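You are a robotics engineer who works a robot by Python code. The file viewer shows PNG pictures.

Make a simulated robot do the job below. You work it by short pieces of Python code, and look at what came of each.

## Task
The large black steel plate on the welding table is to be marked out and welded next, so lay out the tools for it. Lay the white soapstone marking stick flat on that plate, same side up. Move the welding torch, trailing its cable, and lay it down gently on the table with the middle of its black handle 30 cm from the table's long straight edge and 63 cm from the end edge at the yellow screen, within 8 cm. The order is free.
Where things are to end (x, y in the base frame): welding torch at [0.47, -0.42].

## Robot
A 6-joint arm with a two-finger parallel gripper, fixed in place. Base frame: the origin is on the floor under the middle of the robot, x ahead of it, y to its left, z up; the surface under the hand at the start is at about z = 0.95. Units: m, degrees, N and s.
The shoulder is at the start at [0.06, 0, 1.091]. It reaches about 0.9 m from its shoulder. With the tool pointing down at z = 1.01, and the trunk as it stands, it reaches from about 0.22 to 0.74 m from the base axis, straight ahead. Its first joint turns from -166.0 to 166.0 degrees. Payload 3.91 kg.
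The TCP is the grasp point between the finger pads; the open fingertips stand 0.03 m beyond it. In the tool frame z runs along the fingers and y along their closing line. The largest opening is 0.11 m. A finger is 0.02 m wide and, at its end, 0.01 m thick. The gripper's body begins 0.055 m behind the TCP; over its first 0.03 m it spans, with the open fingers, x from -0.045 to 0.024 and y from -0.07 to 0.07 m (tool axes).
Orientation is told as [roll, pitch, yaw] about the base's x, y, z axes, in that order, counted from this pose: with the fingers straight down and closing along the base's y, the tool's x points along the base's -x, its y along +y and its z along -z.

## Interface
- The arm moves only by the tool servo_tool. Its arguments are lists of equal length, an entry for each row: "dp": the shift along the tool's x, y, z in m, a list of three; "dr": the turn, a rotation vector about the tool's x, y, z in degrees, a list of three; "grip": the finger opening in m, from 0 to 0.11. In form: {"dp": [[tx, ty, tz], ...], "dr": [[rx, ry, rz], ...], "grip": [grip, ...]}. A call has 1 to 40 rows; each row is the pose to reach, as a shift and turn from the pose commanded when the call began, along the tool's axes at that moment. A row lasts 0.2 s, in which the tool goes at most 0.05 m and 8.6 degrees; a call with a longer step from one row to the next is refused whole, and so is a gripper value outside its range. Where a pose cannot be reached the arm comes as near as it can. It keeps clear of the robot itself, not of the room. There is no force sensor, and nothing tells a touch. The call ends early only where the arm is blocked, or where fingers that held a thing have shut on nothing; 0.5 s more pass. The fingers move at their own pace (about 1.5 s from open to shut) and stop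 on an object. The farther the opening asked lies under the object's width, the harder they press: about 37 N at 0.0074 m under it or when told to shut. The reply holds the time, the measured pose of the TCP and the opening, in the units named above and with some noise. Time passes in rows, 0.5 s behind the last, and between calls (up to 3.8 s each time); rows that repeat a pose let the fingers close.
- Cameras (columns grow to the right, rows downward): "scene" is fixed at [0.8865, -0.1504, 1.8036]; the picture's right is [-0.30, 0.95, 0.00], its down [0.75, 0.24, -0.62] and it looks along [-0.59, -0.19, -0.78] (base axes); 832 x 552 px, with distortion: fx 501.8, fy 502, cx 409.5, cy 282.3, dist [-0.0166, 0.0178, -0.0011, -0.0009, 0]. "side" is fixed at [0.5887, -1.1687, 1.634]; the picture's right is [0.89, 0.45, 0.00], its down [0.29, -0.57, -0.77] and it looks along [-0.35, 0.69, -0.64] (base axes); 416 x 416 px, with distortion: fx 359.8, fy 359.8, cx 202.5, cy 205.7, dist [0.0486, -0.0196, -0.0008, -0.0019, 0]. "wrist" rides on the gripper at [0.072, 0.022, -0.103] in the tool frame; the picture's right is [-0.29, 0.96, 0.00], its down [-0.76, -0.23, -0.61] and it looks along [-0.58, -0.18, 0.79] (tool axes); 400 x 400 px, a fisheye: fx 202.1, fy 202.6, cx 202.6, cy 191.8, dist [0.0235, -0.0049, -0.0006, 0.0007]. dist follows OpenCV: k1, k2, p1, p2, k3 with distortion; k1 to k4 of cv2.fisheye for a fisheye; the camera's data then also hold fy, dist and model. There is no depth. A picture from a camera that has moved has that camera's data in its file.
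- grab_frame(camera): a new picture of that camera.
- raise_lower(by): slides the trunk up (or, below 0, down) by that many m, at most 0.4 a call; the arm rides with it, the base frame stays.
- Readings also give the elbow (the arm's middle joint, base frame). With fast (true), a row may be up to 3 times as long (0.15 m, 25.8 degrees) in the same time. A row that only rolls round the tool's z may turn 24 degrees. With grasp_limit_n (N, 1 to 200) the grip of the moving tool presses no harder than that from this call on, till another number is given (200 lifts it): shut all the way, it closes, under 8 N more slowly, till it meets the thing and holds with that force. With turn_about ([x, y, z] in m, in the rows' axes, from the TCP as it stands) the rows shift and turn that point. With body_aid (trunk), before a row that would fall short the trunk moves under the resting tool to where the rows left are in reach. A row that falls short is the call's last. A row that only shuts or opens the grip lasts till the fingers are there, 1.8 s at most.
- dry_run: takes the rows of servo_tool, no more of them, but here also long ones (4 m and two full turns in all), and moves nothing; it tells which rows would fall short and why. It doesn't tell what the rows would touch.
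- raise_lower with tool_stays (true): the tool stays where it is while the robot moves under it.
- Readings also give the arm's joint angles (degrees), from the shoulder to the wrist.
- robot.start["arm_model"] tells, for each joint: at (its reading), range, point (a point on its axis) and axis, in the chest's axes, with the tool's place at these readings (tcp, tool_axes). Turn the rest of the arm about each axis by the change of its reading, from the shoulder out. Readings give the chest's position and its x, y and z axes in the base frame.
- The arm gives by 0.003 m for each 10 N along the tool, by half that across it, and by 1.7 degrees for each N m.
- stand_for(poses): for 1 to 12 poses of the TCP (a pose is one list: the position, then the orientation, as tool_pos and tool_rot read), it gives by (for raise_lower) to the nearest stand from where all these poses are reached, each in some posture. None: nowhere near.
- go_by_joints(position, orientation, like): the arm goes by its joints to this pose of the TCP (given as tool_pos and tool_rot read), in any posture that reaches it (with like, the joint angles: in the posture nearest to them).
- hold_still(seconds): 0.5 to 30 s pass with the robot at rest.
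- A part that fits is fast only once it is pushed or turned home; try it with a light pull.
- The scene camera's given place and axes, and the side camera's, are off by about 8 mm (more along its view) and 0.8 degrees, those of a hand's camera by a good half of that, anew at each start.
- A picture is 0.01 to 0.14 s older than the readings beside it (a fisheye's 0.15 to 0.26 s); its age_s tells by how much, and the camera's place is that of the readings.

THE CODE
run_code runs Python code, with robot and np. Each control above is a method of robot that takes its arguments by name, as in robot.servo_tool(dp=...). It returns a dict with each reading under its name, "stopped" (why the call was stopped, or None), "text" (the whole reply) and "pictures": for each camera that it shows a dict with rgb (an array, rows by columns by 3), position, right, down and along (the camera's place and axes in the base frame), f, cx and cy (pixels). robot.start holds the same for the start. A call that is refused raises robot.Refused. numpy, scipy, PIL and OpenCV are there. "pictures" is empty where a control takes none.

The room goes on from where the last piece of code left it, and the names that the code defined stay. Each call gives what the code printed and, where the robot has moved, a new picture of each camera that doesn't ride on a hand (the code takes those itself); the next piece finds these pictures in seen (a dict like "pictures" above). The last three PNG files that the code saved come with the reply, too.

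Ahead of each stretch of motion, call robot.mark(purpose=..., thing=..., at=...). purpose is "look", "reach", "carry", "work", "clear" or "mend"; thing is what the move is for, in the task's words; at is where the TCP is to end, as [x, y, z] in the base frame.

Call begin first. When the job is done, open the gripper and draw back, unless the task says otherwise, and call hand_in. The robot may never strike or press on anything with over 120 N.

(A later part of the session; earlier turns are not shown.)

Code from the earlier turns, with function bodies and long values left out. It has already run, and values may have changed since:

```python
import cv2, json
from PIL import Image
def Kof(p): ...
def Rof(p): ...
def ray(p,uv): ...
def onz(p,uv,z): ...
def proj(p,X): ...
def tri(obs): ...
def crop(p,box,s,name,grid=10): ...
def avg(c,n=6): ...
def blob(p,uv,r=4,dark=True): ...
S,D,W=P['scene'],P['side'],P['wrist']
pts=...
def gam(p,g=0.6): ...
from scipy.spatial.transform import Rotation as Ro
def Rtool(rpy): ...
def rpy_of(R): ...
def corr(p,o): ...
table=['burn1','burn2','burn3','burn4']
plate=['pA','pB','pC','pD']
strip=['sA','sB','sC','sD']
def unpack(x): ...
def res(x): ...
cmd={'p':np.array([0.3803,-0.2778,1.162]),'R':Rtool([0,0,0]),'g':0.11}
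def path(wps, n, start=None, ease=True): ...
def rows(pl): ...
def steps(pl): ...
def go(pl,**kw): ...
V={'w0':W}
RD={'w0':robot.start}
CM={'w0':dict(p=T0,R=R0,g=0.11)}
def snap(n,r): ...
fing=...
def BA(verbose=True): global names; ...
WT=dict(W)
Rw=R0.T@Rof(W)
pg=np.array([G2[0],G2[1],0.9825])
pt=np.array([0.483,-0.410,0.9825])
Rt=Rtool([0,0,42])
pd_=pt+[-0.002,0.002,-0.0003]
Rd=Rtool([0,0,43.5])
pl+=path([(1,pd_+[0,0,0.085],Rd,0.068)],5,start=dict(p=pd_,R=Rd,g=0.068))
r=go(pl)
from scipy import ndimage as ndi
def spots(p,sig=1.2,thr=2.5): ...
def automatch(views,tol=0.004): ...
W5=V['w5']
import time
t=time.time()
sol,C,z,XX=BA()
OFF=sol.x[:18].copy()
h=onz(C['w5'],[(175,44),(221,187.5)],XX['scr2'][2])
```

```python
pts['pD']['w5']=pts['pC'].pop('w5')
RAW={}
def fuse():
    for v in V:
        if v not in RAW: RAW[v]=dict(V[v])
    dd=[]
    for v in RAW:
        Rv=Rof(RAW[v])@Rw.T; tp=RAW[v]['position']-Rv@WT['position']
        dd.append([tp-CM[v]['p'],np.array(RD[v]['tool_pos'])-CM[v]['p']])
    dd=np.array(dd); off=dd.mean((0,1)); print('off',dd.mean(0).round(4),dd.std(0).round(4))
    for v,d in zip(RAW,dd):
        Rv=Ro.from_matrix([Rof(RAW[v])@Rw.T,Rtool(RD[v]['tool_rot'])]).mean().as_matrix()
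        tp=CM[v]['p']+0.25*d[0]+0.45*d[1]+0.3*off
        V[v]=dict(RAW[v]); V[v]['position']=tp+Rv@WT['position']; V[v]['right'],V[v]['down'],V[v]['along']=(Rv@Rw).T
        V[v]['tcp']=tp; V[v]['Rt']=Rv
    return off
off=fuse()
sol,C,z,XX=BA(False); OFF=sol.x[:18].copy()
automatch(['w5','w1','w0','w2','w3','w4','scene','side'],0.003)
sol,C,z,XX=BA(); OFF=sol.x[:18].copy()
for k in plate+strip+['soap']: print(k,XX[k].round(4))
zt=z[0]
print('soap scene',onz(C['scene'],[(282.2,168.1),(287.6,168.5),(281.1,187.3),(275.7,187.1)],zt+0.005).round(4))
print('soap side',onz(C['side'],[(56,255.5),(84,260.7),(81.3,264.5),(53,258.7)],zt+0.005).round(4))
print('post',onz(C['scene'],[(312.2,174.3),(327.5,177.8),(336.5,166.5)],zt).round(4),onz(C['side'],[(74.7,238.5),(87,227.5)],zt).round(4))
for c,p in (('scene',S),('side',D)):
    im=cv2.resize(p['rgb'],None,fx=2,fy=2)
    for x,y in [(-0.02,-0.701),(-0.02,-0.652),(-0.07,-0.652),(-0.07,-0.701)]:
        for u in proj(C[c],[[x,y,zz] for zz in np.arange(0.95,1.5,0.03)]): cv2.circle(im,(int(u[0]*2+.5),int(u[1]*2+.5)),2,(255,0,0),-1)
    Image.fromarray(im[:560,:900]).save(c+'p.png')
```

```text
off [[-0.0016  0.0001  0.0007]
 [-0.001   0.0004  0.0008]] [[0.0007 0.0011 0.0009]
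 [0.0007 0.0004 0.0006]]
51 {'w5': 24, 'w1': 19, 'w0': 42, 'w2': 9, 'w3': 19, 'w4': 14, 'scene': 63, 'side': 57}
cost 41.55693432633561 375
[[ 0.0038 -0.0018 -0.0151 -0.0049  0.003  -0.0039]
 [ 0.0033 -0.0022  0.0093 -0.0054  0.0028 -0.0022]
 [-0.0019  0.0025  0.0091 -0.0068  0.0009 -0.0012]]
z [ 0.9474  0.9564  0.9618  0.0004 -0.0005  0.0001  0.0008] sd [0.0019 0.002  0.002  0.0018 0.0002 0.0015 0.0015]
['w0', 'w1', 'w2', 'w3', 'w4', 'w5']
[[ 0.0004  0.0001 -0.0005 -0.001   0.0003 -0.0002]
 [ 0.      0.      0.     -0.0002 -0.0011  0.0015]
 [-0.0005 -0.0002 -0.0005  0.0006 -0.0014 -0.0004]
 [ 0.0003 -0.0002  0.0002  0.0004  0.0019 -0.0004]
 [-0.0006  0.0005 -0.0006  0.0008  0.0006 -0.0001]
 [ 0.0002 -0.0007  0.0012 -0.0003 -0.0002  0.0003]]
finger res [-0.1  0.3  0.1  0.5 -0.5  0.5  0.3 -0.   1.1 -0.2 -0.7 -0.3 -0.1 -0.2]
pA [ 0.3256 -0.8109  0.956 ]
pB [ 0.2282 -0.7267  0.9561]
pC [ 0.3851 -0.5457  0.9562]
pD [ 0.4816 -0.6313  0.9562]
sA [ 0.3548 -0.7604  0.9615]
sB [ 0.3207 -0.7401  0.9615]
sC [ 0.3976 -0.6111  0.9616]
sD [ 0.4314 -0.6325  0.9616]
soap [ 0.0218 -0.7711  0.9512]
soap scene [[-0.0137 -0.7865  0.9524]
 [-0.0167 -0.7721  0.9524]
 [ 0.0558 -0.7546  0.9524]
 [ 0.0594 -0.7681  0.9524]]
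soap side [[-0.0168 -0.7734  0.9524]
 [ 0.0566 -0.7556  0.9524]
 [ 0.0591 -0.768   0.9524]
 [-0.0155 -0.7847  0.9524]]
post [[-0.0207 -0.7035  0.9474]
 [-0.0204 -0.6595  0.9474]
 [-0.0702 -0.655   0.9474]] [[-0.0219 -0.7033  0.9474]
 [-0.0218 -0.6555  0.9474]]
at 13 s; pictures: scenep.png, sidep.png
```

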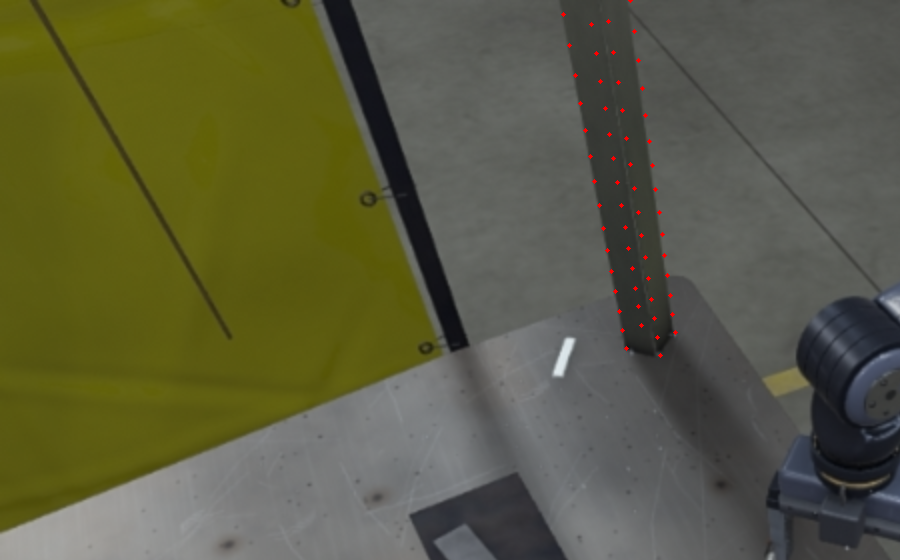

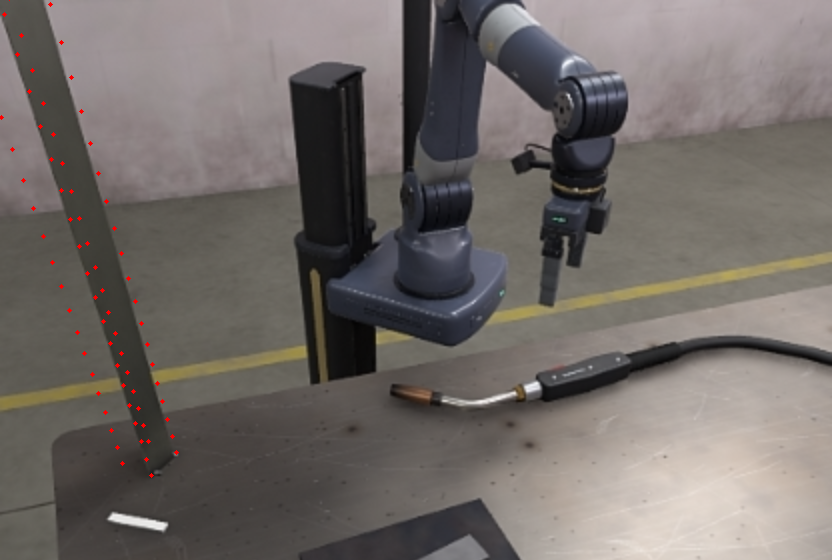

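```python
def uv_(deg): t=np.radians(deg); return np.array([np.cos(t),np.sin(t),0]),np.array([-np.sin(t),np.cos(t),0])
CORN=np.array([-0.0095,0,0.0304])   # lowest fingertip corner, tool frame
def tcp_for(corner,R): return np.array(corner)-R@CORN
def wd(p,R): return np.linalg.norm(p-0.205*R[:,2]-np.array([0.0605,-0.001,1.0915]))
def boxpts(x,y,zz): return np.array([[i,j,k] for i in np.linspace(*x,5) for j in np.linspace(*y,7) for k in np.linspace(*zz,4)])
def clear_post(p,R,g):
    parts={'body':boxpts((-.03,.03),(-.062,.062),(-.11,-.055)),'finger':boxpts((-.011,.011),(g/2,g/2+.018),(-.06,.03)),'cam':boxpts((.055,.1),(0,.045),(-.13,-.085))}
    seg=np.array([[-0.02,y] for y in np.linspace(-0.704,-0.654,26)])
    return {k:round(float(np.linalg.norm((p+q@R.T)[:,None,:2]-seg,axis=2).min()),3) for k,q in parts.items()}
sc=np.array([0.0215,-0.770,zt]); sa=13.5
for yaw,pit in [(34,32),(36,29),(38,27),(38,28),(40,26),(42,25)]:
    u,n=uv_(yaw); su,sn=uv_(sa); piv=sc-0.032*su
    cor=piv+0.055*u; R=Rtool([0,pit,yaw]); p=tcp_for(cor,R)
    need=2*(0.057*np.tan(np.radians(yaw-sa))+0.0072+0.006)
    print(yaw,pit,p.round(4),'wd',wd(p,R).round(4),'opening',round(need,3),clear_post(p,R,need))
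```

```text
34 32 [ 0.0427 -0.7422  0.9782] wd 0.687 opening 0.069 {'body': 0.031, 'finger': 0.015, 'cam': 0.022}
36 29 [ 0.0401 -0.7414  0.9786] wd 0.6878 opening 0.074 {'body': 0.024, 'finger': 0.011, 'cam': 0.021}
38 27 [ 0.0379 -0.7403  0.9788] wd 0.6875 opening 0.078 {'body': 0.018, 'finger': 0.007, 'cam': 0.019}
38 28 [ 0.0384 -0.74    0.9787] wd 0.6853 opening 0.078 {'body': 0.02, 'finger': 0.007, 'cam': 0.019}
40 26 [ 0.0362 -0.739   0.9789] wd 0.6855 opening 0.083 {'body': 0.014, 'finger': 0.004, 'cam': 0.018}
42 25 [ 0.0344 -0.7378  0.979 ] wd 0.6839 opening 0.088 {'body': 0.01, 'finger': 0.001, 'cam': 0.017}
at 13 s; pictures: none, as the robot has not moved
```

```python
yaw,pit=35,31
u,n=uv_(yaw); su,sn=uv_(sa); piv=sc-0.032*su
Rs=Rtool([0,pit,yaw]); pend=tcp_for(piv+0.055*u,Rs); pst=pend-0.008*n
pre=pst-0.03*Rs[:,2]
print(wd(pst,Rs),wd(pre,Rs),clear_post(pst,Rs,0.056),clear_post(pre,Rs,0.056),clear_post(pend,Rs,0.013))
pl=path([(0.42,[0.34,-0.58,1.10],Rtool([0,16,39]),0.06),(0.84,pre-0.06*Rs[:,2]+[0.035,0.012,0]-off,Rs,0.056),(1,pre-off,Rs,0.056)],22)
print(steps(pl),max(wd(p,R) for p,R,g in pl),min(min(clear_post(p,R,g).values()) for p,R,g in pl))
t=robot.dry_run(**rows(pl))['text']; print(t)
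if t.startswith('every') and steps(pl)[0]<0.05:
    robot.mark(purpose='reach',thing='white soapstone marking stick',at=pend.round(4).tolist())
    r=go(pl); snap('w6',r); crop(V['w6'],(0,0,400,400),3,'a.png',20)
```

```text
0.6932192841616583 0.6887147071653961 {'body': 0.033, 'finger': 0.028, 'cam': 0.029} {'body': 0.045, 'finger': 0.034, 'cam': 0.029} {'body': 0.028, 'finger': 0.042, 'cam': 0.021}
(np.float64(0.046409970389279784), np.float64(3.4714895497551987)) 0.6889903815212668 0.03
every row is in reach
time: 18.2
tool_pos: [0.0588, -0.7386, 1.0029]
tool_rot: [0.0, 30.9, 35.3]
opening: 0.0564
joint angles: [82.8, 75.8, 0.0, 14.0, -27.8, 76.2, -114.7]
elbow: [0.1017, -0.3431, 1.2074]
joints allow a turn about the tool's z of: [280.0, -50.0]
trunk travel left (down, up): [-0.531, 0.059]
chest position: [0.0006, -0.001, 1.0903]
chest axes: [[1.0, 0.0, 0.0001], [0.0, 1.0, 0.0013], [-0.0001, -0.0013, 1.0]]
stopped None cmd [ 0.0602 -0.7395  1.0033] [-0. 31. 35.]
[ 0.0393 -0.7271  1.1289]
at 18 s; pictures: scene, side, a.png
```

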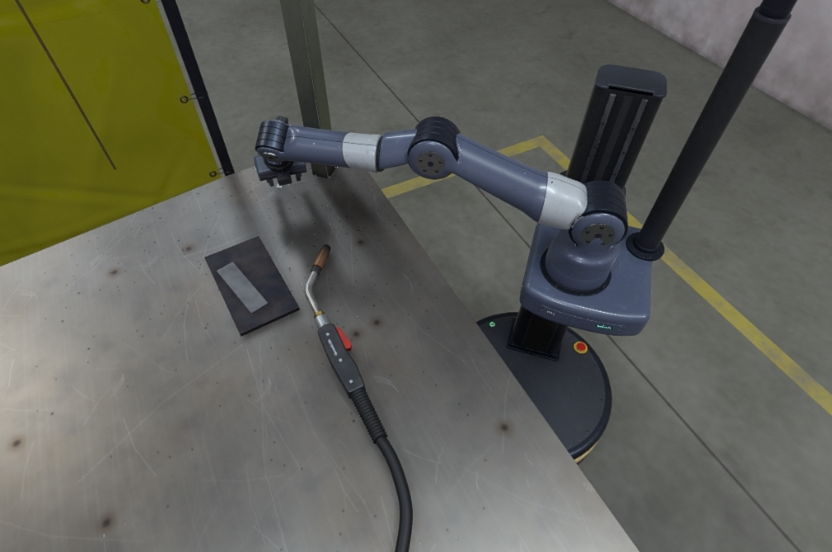

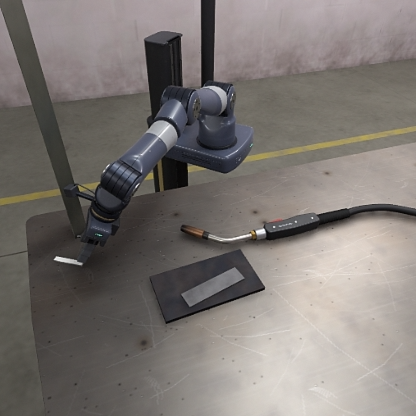

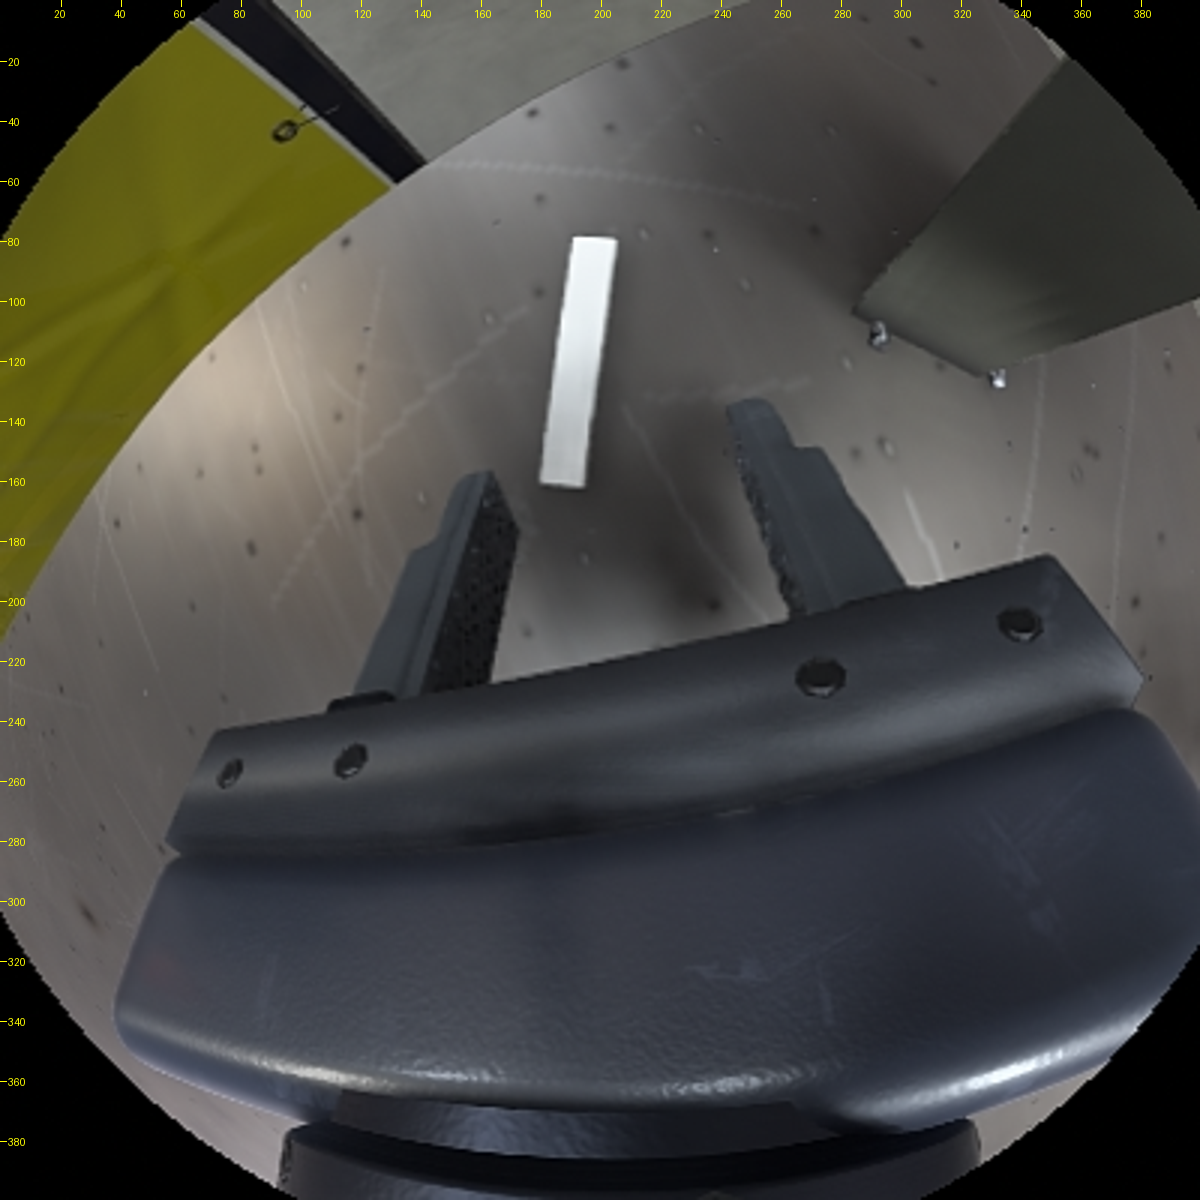

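```python
off=fuse()
W6=V['w6']
fing+= [('w6',-1,1,(163,156.3)),('w6',-1,-1,(172.3,177)),('w6',1,1,(241.3,135.4))]
automatch(['w6','w5','w1','w0','w2','w3','w4','scene','side'],0.004)
sol,C,z,XX=BA(); OFF=sol.x[:18].copy()
ztl=lambda x,y: z[0]+z[5]*(x-.4)+z[6]*(y+.4)
zs=ztl(0.03,-0.76); print('table at stick',zs,'tip ext',z[3])
co=[(190.4,78.2),(205,79),(194,162),(179.1,160.6)]
q=onz(C['w6'],co,zs+0.005); print(q.round(4)); sc=q.mean(0); d=(q[2]+q[3]-q[0]-q[1])/2; sa=np.degrees(np.arctan2(d[1],d[0])); print(sc,sa,np.linalg.norm(d),np.linalg.norm(q[0]-q[1]),np.linalg.norm(q[2]-q[3]))
print('post',onz(C['w6'],[(283,103.5),(328,126)],zs).round(4))
print('tcp',V['w6']['tcp'],'cmd',cmd['p'])
D6=avg('side'); im=gam(D6)
Rv=V['w6']['Rt']; tp=V['w6']['tcp']
print('far finger in side',proj(C['side'],[tp+Rv@[sx*0.0095,-0.0282-dy,0.03+z[3]] for sx in(1,-1) for dy in (0,0.009)]).round(1))
crop(im,(40,170,130,280),9,'a.png'); crop(gam(W6),(130,60,280,210),7,'b.png')
```

```text
off [[-0.0015  0.      0.0006]
 [-0.0011  0.0004  0.0007]] [[0.0007 0.001  0.0008]
 [0.0007 0.0004 0.0007]]
60 {'w6': 9, 'w5': 24, 'w1': 19, 'w0': 42, 'w2': 9, 'w3': 19, 'w4': 14, 'scene': 72, 'side': 66}
cost 46.17730147919513 417
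[[ 0.0053 -0.0023 -0.0177 -0.0048  0.0015 -0.0039]
 [ 0.0028 -0.0022  0.0063 -0.0051  0.0027 -0.0032]
 [-0.0018  0.0032  0.0082 -0.0071  0.001  -0.0019]]
z [ 0.948   0.9571  0.9625 -0.0008 -0.0006  0.0004  0.0011] sd [0.0018 0.0018 0.0018 0.0016 0.0001 0.0014 0.0013]
['w0', 'w1', 'w2', 'w3', 'w4', 'w5', 'w6']
[[ 0.0005  0.0001 -0.0008 -0.0007  0.0002 -0.0002]
 [ 0.0001  0.     -0.     -0.0001 -0.001   0.0015]
 [-0.0004 -0.0003 -0.0004  0.0007 -0.0012 -0.0003]
 [ 0.0002 -0.0002  0.0003  0.0006  0.0017 -0.0003]
 [-0.0008  0.0004 -0.0005  0.001   0.0005  0.    ]
 [ 0.0001 -0.0007  0.0011 -0.0002 -0.0006  0.0003]
 [ 0.0001  0.0002 -0.     -0.0007  0.0003 -0.0005]]
finger res [-0.4  0.6 -0.2  0.5 -0.4  0.9  0.1  0.3  0.8 -0.2 -0.7  0.1 -0.2 -0.1  0.9 -0.4  1.3 -0.1 -0.7 -0.8]
table at stick 0.9474972149013436 tip ext -0.0007678454415180445
[[-0.0143 -0.7883  0.9525]
 [-0.0173 -0.7756  0.9525]
 [ 0.0548 -0.7583  0.9525]
 [ 0.0582 -0.771   0.9525]]
[ 0.02034666 -0.77330929  0.95249721] 13.471046008320576 0.0742939829210071 0.013081751937823311 0.01312680481198146
post [[-0.022  -0.7049  0.9475]
 [-0.0213 -0.6589  0.9475]]
tcp [ 0.0589343  -0.73909631  1.0033705 ] cmd [ 0.06015609 -0.73951891  1.00329263]
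far finger in side [[ 76.1 257.4]
 [ 75.6 260.3]
 [ 84.1 259.4]
 [ 83.7 262.3]]
at 18 s; pictures: a.png, b.png
```

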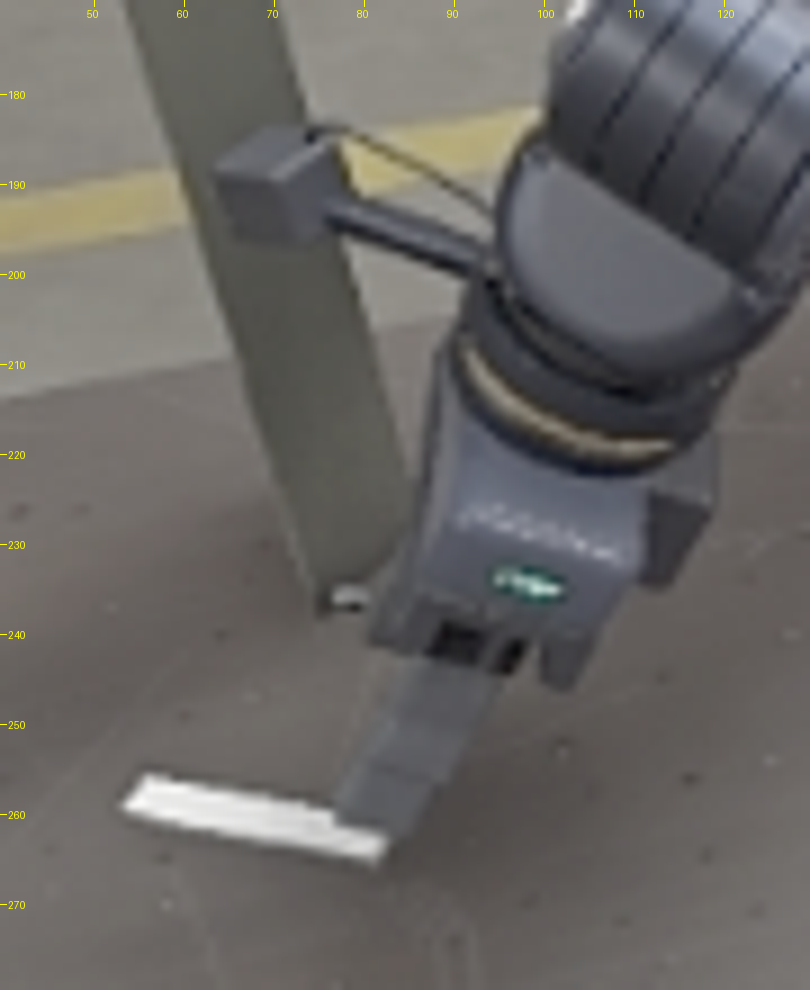

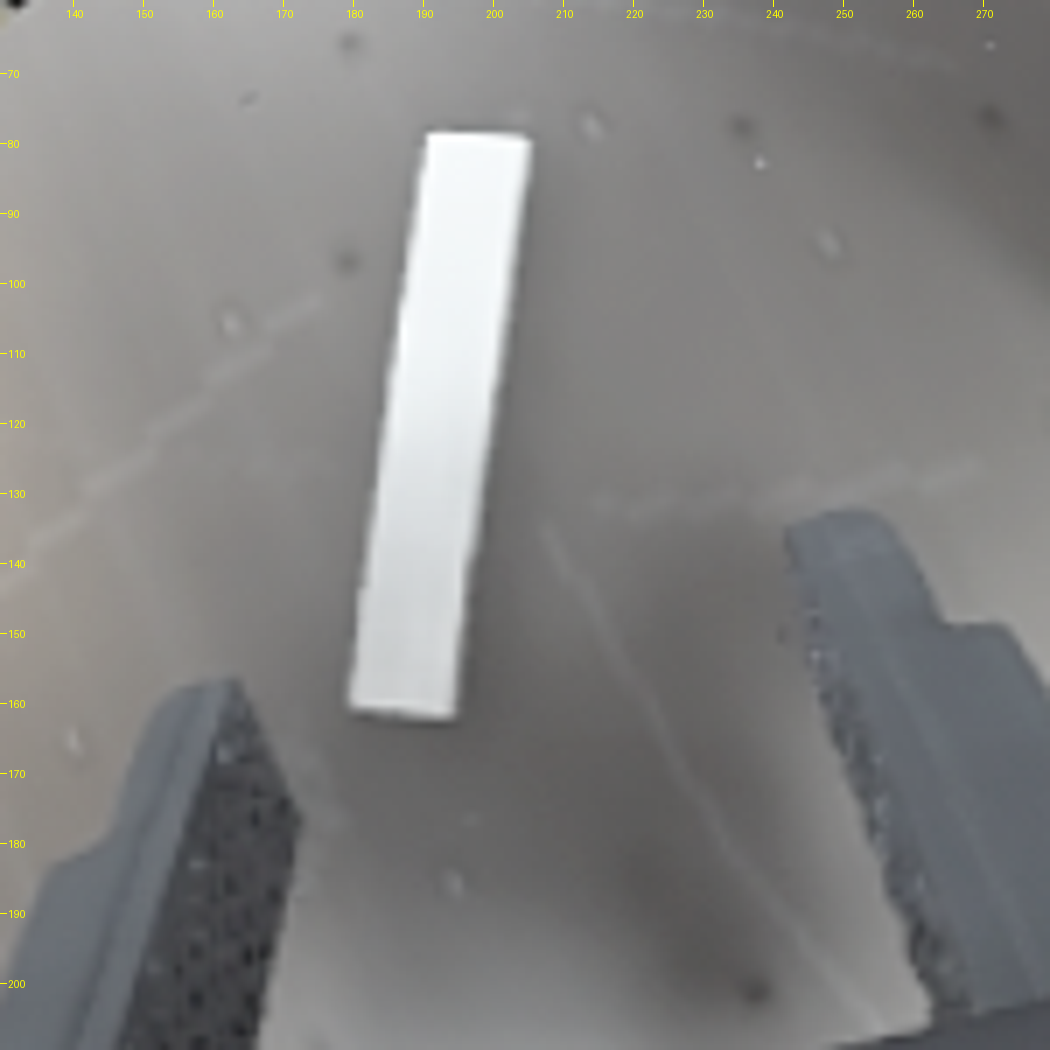

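```python
CORN=np.array([-0.0094,0,0.03+z[3]])
sc[2]=zs+0.0006
su,sn=uv_(sa); piv=sc-0.032*su
pend=tcp_for(piv+0.055*u,Rs); pst=pend-0.0065*n
offl=np.array([-0.0012,0.0004,0.0002])
print(pst,wd(pst,Rs),clear_post(pst,Rs,0.056),clear_post(pend,Rs,0.013))
robot.mark(purpose='reach',thing='white soapstone marking stick',at=pend.round(4).tolist())
r=go(path([(1,pst-offl,Rs,0.056)],5)); snap('w7',r); crop(gam(V['w7']),(120,50,320,230),5,'a.png')
D7=avg('side'); crop(gam(D7),(40,180,130,290),8,'b.png')
off=fuse()
automatch(['w7','w6','w5','w1','w0','w2','w3','w4','scene','side'],0.0035)
sol,C,z,XX=BA(); OFF=sol.x[:18].copy()
def tipinfo(v):
    ct=corr(WT,OFF[12:18]); Rv=Rof(C[v])@Rof(ct).T; tp=C[v]['position']-Rv@ct['position']
    for s in (-1,1):
        c=tp+Rv@[-0.01-z[4],s*RD[v]['opening']/2,0.03+z[3]]; print(v,s,c.round(4),'above table',round(c[2]-ztl(c[0],c[1]),4))
    return tp,Rv
tipinfo('w7')
```

```text
[ 0.04374133 -0.75052754  0.97799542] 0.6952765143361321 {'body': 0.03, 'finger': 0.029, 'cam': 0.03} {'body': 0.027, 'finger': 0.044, 'cam': 0.023}
time: 19.4
tool_pos: [0.0452, -0.7497, 0.9809]
tool_rot: [0.0, 30.9, 35.2]
opening: 0.0567
joint angles: [84.1, 80.9, 0.0, 7.6, -27.3, 76.8, -116.5]
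elbow: [0.0957, -0.3527, 1.1797]
joints allow a turn about the tool's z of: [280.0, -50.0]
trunk travel left (down, up): [-0.531, 0.059]
chest position: [0.0006, -0.0005, 1.0904]
chest axes: [[1.0, 0.0001, 0.0001], [-0.0001, 1.0, 0.0008], [-0.0001, -0.0008, 1.0]]
stopped None cmd [ 0.0449 -0.7509  0.9778] [-0. 31. 35.]
[ 0.0254 -0.7356  1.1061]
off [[-0.0013  0.0004  0.0009]
 [-0.0009  0.0005  0.001 ]] [[0.0009 0.0013 0.0011]
 [0.0008 0.0005 0.001 ]]
88 {'w7': 32, 'w6': 37, 'w5': 24, 'w1': 19, 'w0': 42, 'w2': 9, 'w3': 19, 'w4': 14, 'scene': 72, 'side': 69}
cost 75.76418220558375 487
[[ 0.0053 -0.0031 -0.0197 -0.0054  0.0016 -0.0042]
 [ 0.0023 -0.0018  0.0039 -0.0048  0.0028 -0.0039]
 [-0.0018  0.0033  0.008  -0.0076  0.001  -0.0019]]
z [ 0.9479  0.957   0.9625 -0.001  -0.0006  0.001   0.0018] sd [0.0018 0.0018 0.0018 0.0016 0.0001 0.0013 0.0013]
['w0', 'w1', 'w2', 'w3', 'w4', 'w5', 'w6', 'w7']
[[ 0.0005  0.0001 -0.001  -0.0005  0.0004  0.0001]
 [ 0.0002  0.     -0.     -0.0003 -0.0008  0.0015]
 [-0.0004 -0.0003 -0.0004  0.0006 -0.0009 -0.0002]
 [ 0.     -0.0003  0.0003  0.0006  0.0016 -0.0004]
 [-0.001   0.0004 -0.0004  0.0011  0.0004  0.    ]
 [-0.     -0.0007  0.0011 -0.0001 -0.0007  0.0001]
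 [-0.0002 -0.0005  0.0005  0.0007 -0.0005  0.0005]
 [ 0.0004  0.001  -0.0008 -0.0017  0.0003 -0.001 ]]
finger res [-0.3  0.6 -0.2  0.5 -0.4  0.9  0.1  0.2  0.8 -0.2 -0.7  0.2 -0.2 -0.   1.  -0.4  1.3 -0.1 -0.7 -0.8]
w7 -1 [ 0.0566 -0.7756  0.9513] above table 0.0044
w7 1 [ 0.0238 -0.7293  0.9514] above table 0.0044
at 19 s; pictures: scene, side, a.png, b.png
```

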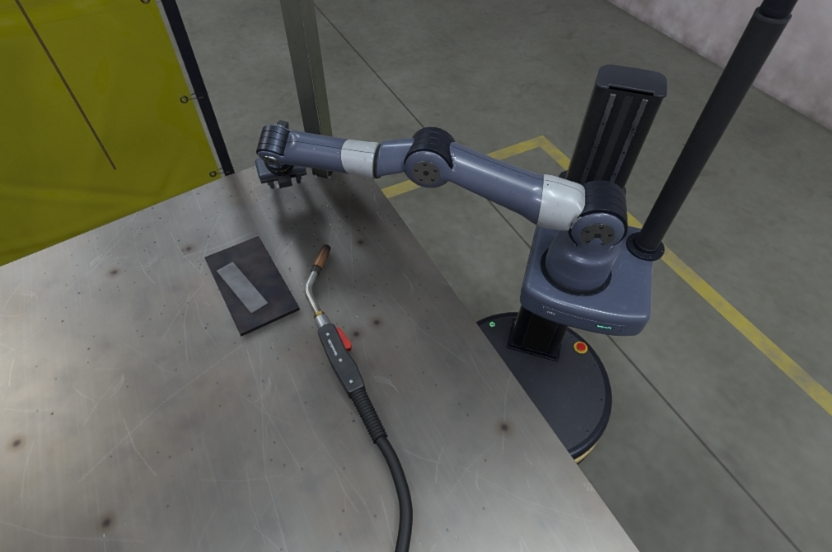

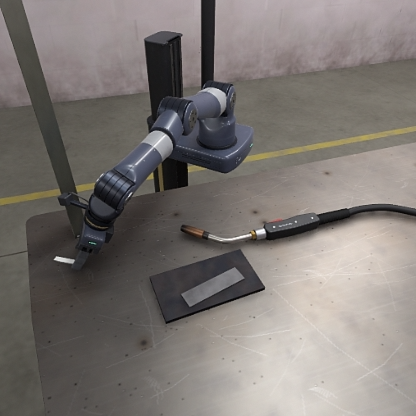

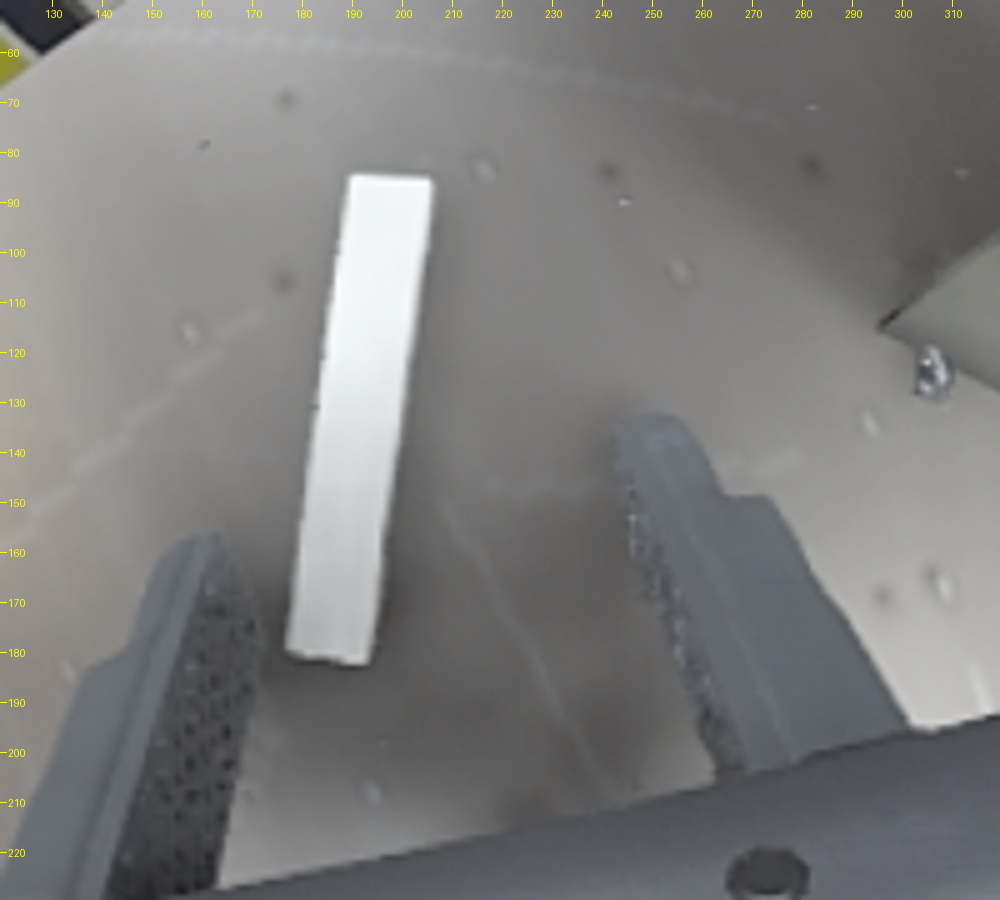

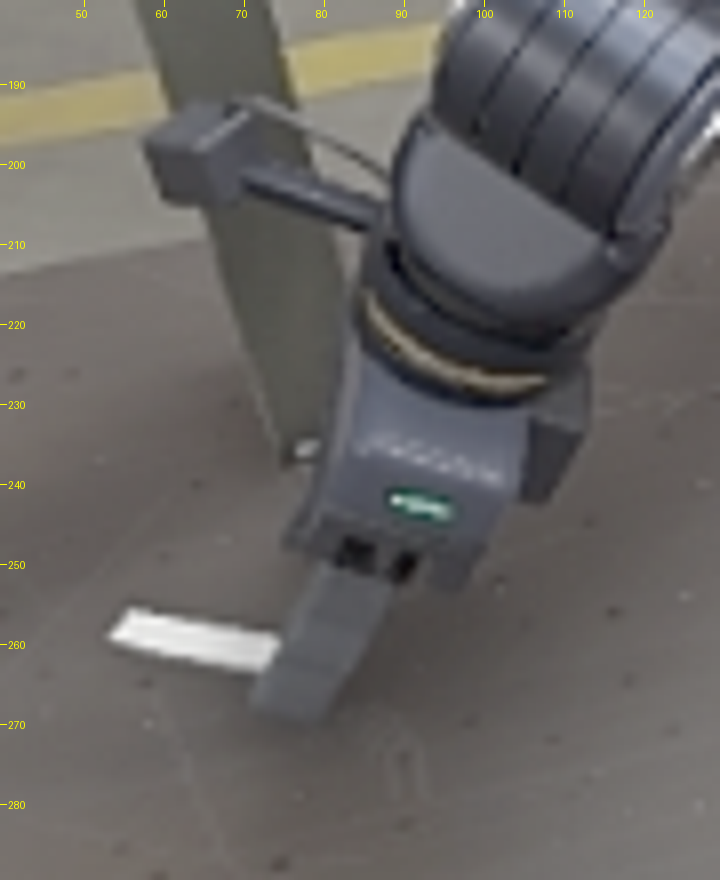

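```python
q7=onz(C['w7'],[(189.2,84.3),(205.8,85),(193.2,182.4),(176.3,180.6)],ztl(.02,-.77)+0.005); q6=onz(C['w6'],co,ztl(.02,-.77)+0.005)
print(q6.round(4),q7.round(4))
pc=pend-0.005*u+0.001*n-offl; pc[2]=0.9805
print(wd(pc+offl,Rs),clear_post(pc+offl,Rs,0.02))
p1=cmd['p']-0.003*u+0.001*n; p1[2]=0.9806
pl=[(p1,Rs,0.053)]+[(p1+(pc-p1)*f,Rs,g) for f,g in [(0.3,0.043),(0.6,0.033),(0.85,0.024),(1,0.017)]]+[(pc,Rs,0.0)]
print(max(wd(p+offl,R) for p,R,g in pl)); t=robot.dry_run(**rows(pl))['text']; print(t)
if t.startswith('every'):
    robot.mark(purpose='reach',thing='white soapstone marking stick',at=(pc+offl).round(4).tolist())
    r=go(pl,grasp_limit_n=20); snap('w8',r); crop(gam(V['w8']),(120,50,320,230),5,'a.png')
    D8=avg('side'); crop(gam(D8),(40,180,130,290),8,'b.png')
```

```text
[[-0.0149 -0.7891  0.9519]
 [-0.0179 -0.7763  0.9519]
 [ 0.0543 -0.7591  0.9519]
 [ 0.0578 -0.7718  0.9519]] [[-0.015  -0.7891  0.9519]
 [-0.0181 -0.7767  0.9519]
 [ 0.0545 -0.7593  0.9519]
 [ 0.058  -0.7719  0.9519]]
0.691483636972676 {'body': 0.022, 'finger': 0.039, 'cam': 0.022}
0.6961292111726345
every row is in reach
time: 21.9
tool_pos: [0.0355, -0.7478, 0.9804]
tool_rot: [0.1, 31.0, 35.0]
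opening: 0.0119
joint angles: [84.8, 79.5, 0.0, 10.4, -27.6, 75.3, -116.1]
elbow: [0.0935, -0.3539, 1.1902]
joints allow a turn about the tool's z of: [280.0, -50.0]
trunk travel left (down, up): [-0.531, 0.059]
chest position: [0.0005, -0.0011, 1.0903]
chest axes: [[1.0, 0.0, 0.0002], [0.0, 1.0, 0.0014], [-0.0002, -0.0014, 1.0]]
stopped None cmd [ 0.0365 -0.7477  0.9805] [-0. 31. 35.]
[ 0.0163 -0.7359  1.1069]
at 22 s; pictures: scene, side, a.png, b.png
```

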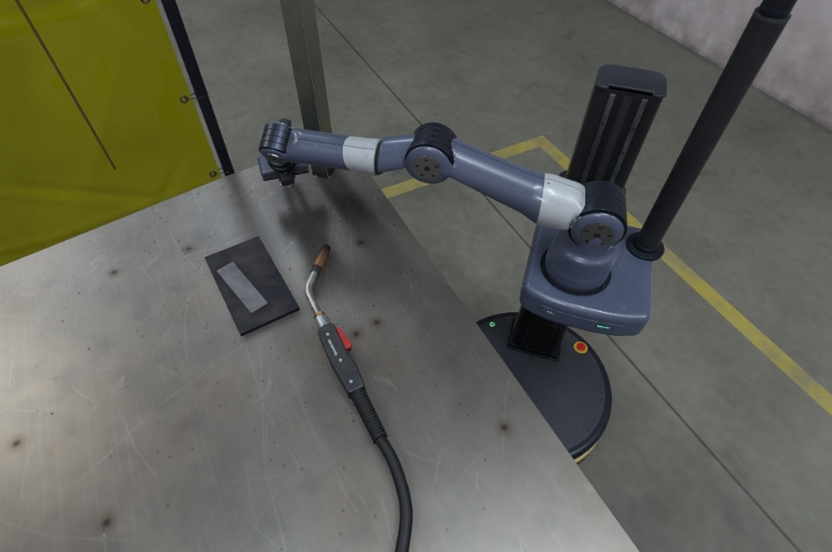

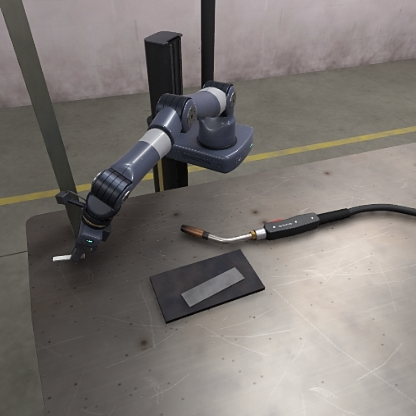

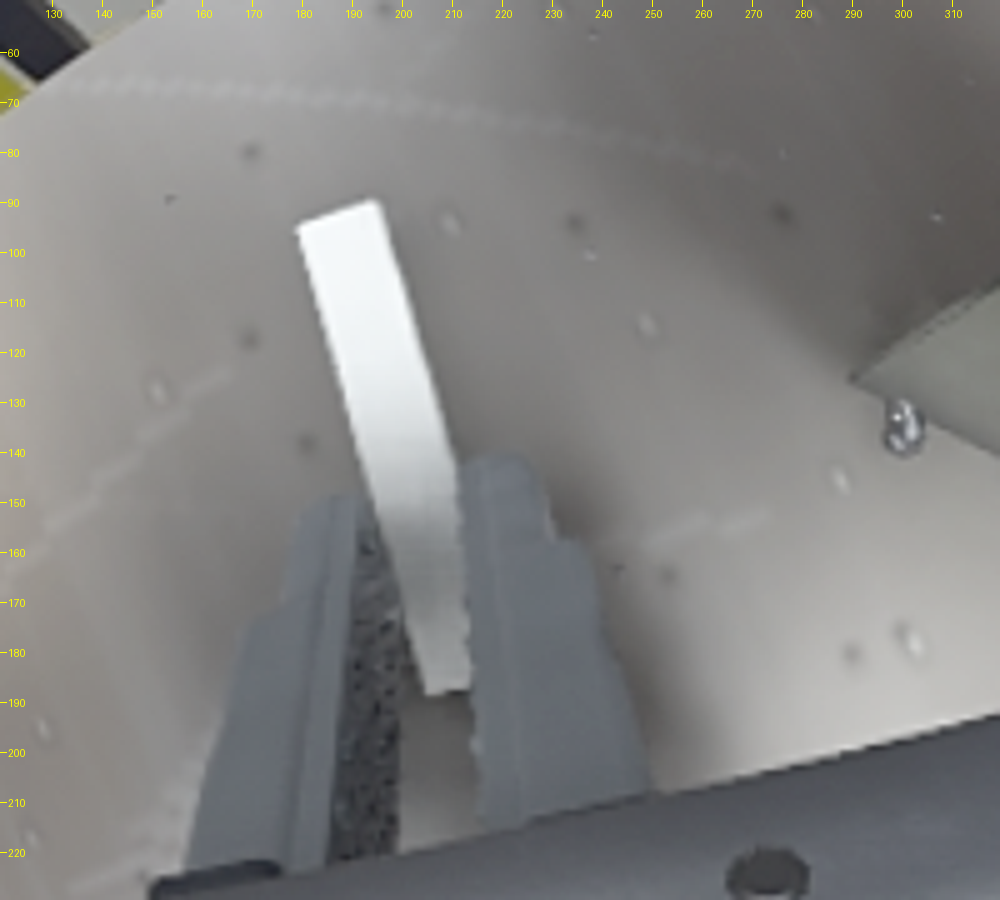

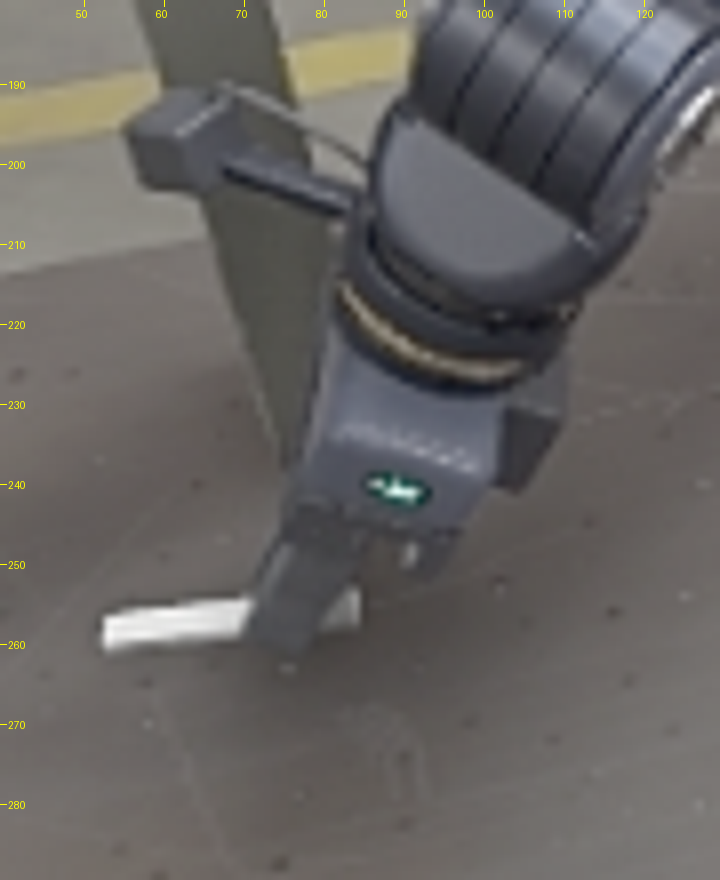

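```python
c8=corr(V['w8'],OFF[12:18])
e=onz(c8,[(178.3,95),(194.7,89)],ztl(.02,-.77)+0.005).mean(0); stc=e+0.0372*u
Rv=Rof(V['w8'])@Rw.T; tp8=V['w8']['position']-Rv@WT['position']
du,dn=(stc-tp8)@u,(stc-tp8)@n; print('stick centre from tcp',du,dn)
e1=XX['pC']-XX['pB']; e1[2]=0; e1/=np.linalg.norm(e1); e2=np.array([e1[1],-e1[0],0])
for k in plate+strip: print(k,((XX[k]-XX['pB'])@e1).round(3),((XX[k]-XX['pB'])@e2).round(3))
tgt=XX['pB']+0.095*e1+0.037*e2
yp=44; up,npp=uv_(yp); Rp=Rtool([0,31,yp]); pp=tgt-du*up-dn*npp-offl; pp[2]=0.9805+(z[1]-z[0]); print(tgt,pp,wd(pp,Rp))
robot.mark(purpose='carry',thing='white soapstone marking stick',at=(pp+offl).round(4).tolist())
r=go(path([(1,pc+0.012*u+[0,0,0.022],Rs,0)],5)); snap('w9',r); crop(gam(V['w9']),(120,50,320,230),5,'a.png')
D9=avg('side'); crop(gam(D9),(40,180,130,290),8,'b.png')
```

```text
stick centre from tcp -0.03056370513279741 -0.0014392167231328497
pA 0.0 0.129
pB 0.0 0.0
pC 0.241 -0.0
pD 0.239 0.13
sA 0.058 0.118
sB 0.051 0.079
sC 0.199 0.052
sD 0.205 0.092
[ 0.31788833 -0.68110989  0.95626901] [ 0.34007425 -0.65924327  0.98956442] 0.6884392881114414
time: 23.3
tool_pos: [0.0454, -0.7395, 1.0039]
tool_rot: [0.1, 31.0, 35.0]
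opening: 0.0127
joint angles: [83.9, 76.0, 0.0, 13.6, -27.8, 75.9, -115.4]
elbow: [0.0961, -0.3431, 1.2089]
joints allow a turn about the tool's z of: [280.0, -50.0]
trunk travel left (down, up): [-0.531, 0.059]
chest position: [0.0006, -0.001, 1.0903]
chest axes: [[1.0, 0.0, 0.0001], [0.0, 1.0, 0.0013], [-0.0001, -0.0013, 1.0]]
stopped None cmd [ 0.0464 -0.7408  1.0025] [-0. 31. 35.]
[ 0.02496667 -0.72661667  1.12921667]
at 24 s; pictures: scene, side, a.png, b.png
```

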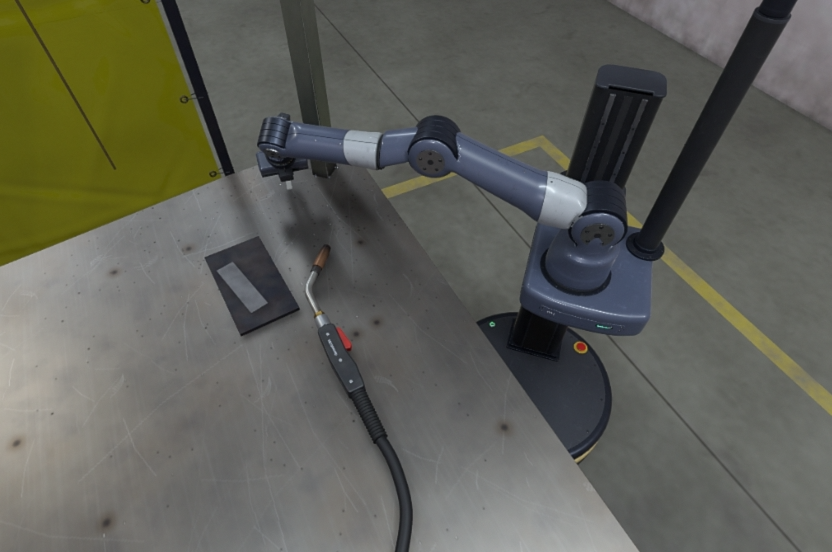

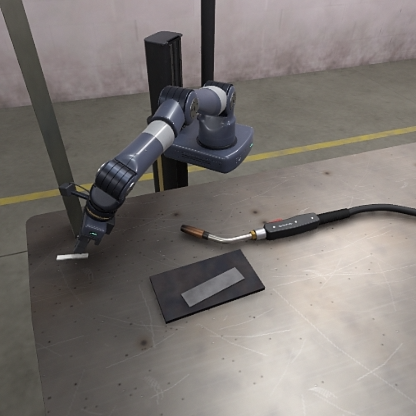

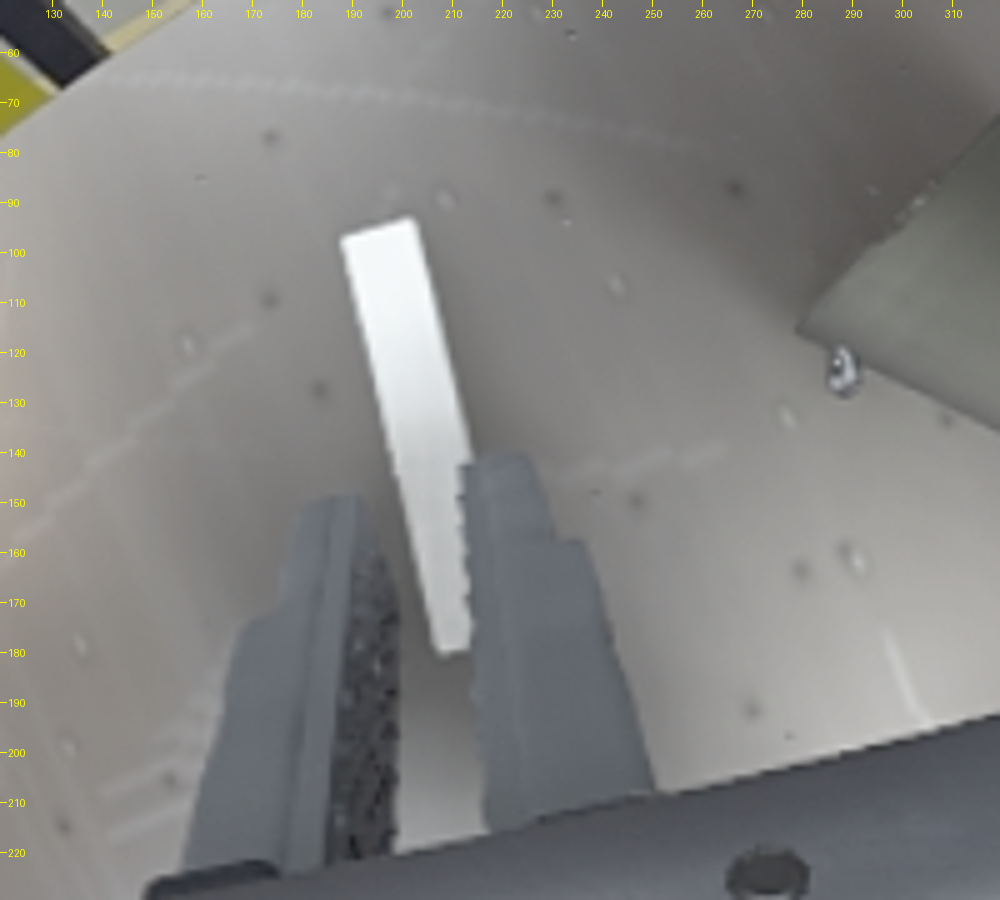

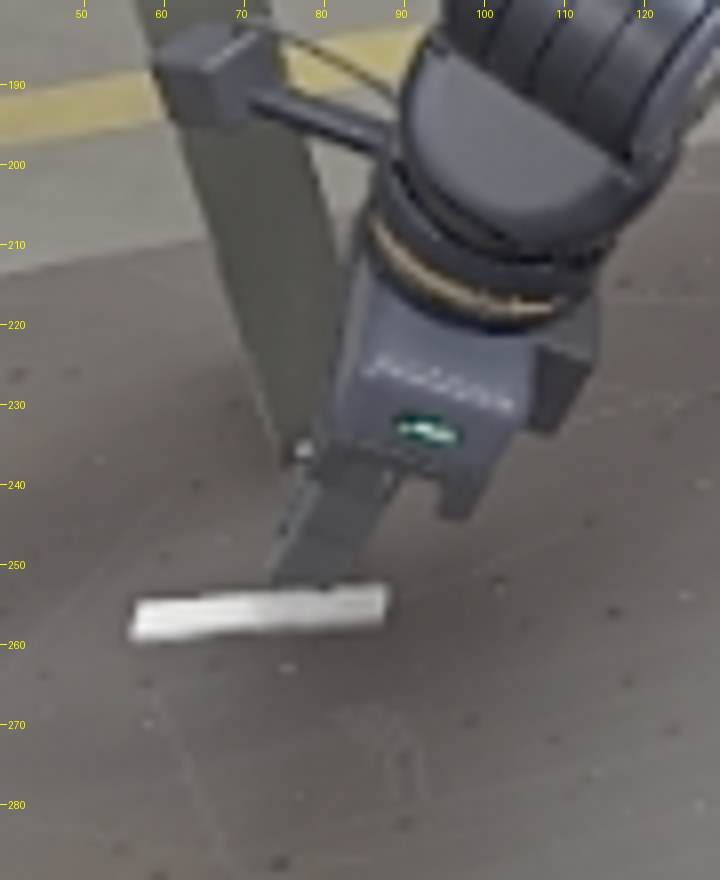

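```python
W10=avg('wrist'); D10=avg('side')
print(W10['position'])
ims=[gam(V[k],0.5)[80:230,160:260] for k in ('w8','w9')]+[gam(W10,0.5)[80:230,160:260]]
Image.fromarray(np.hstack(ims)).resize((1500,750),Image.BICUBIC).save('a.png')
ims=[gam(d,0.6)[235:280,45:100] for d in (D7,D8,D9,D10)]
Image.fromarray(np.vstack([np.hstack(ims[:2]),np.hstack(ims[2:])])).resize((110*12,90*12),Image.BICUBIC).save('b.png')
```

```text
[ 0.0245 -0.7269  1.1296]
at 24 s; pictures: a.png, b.png
```

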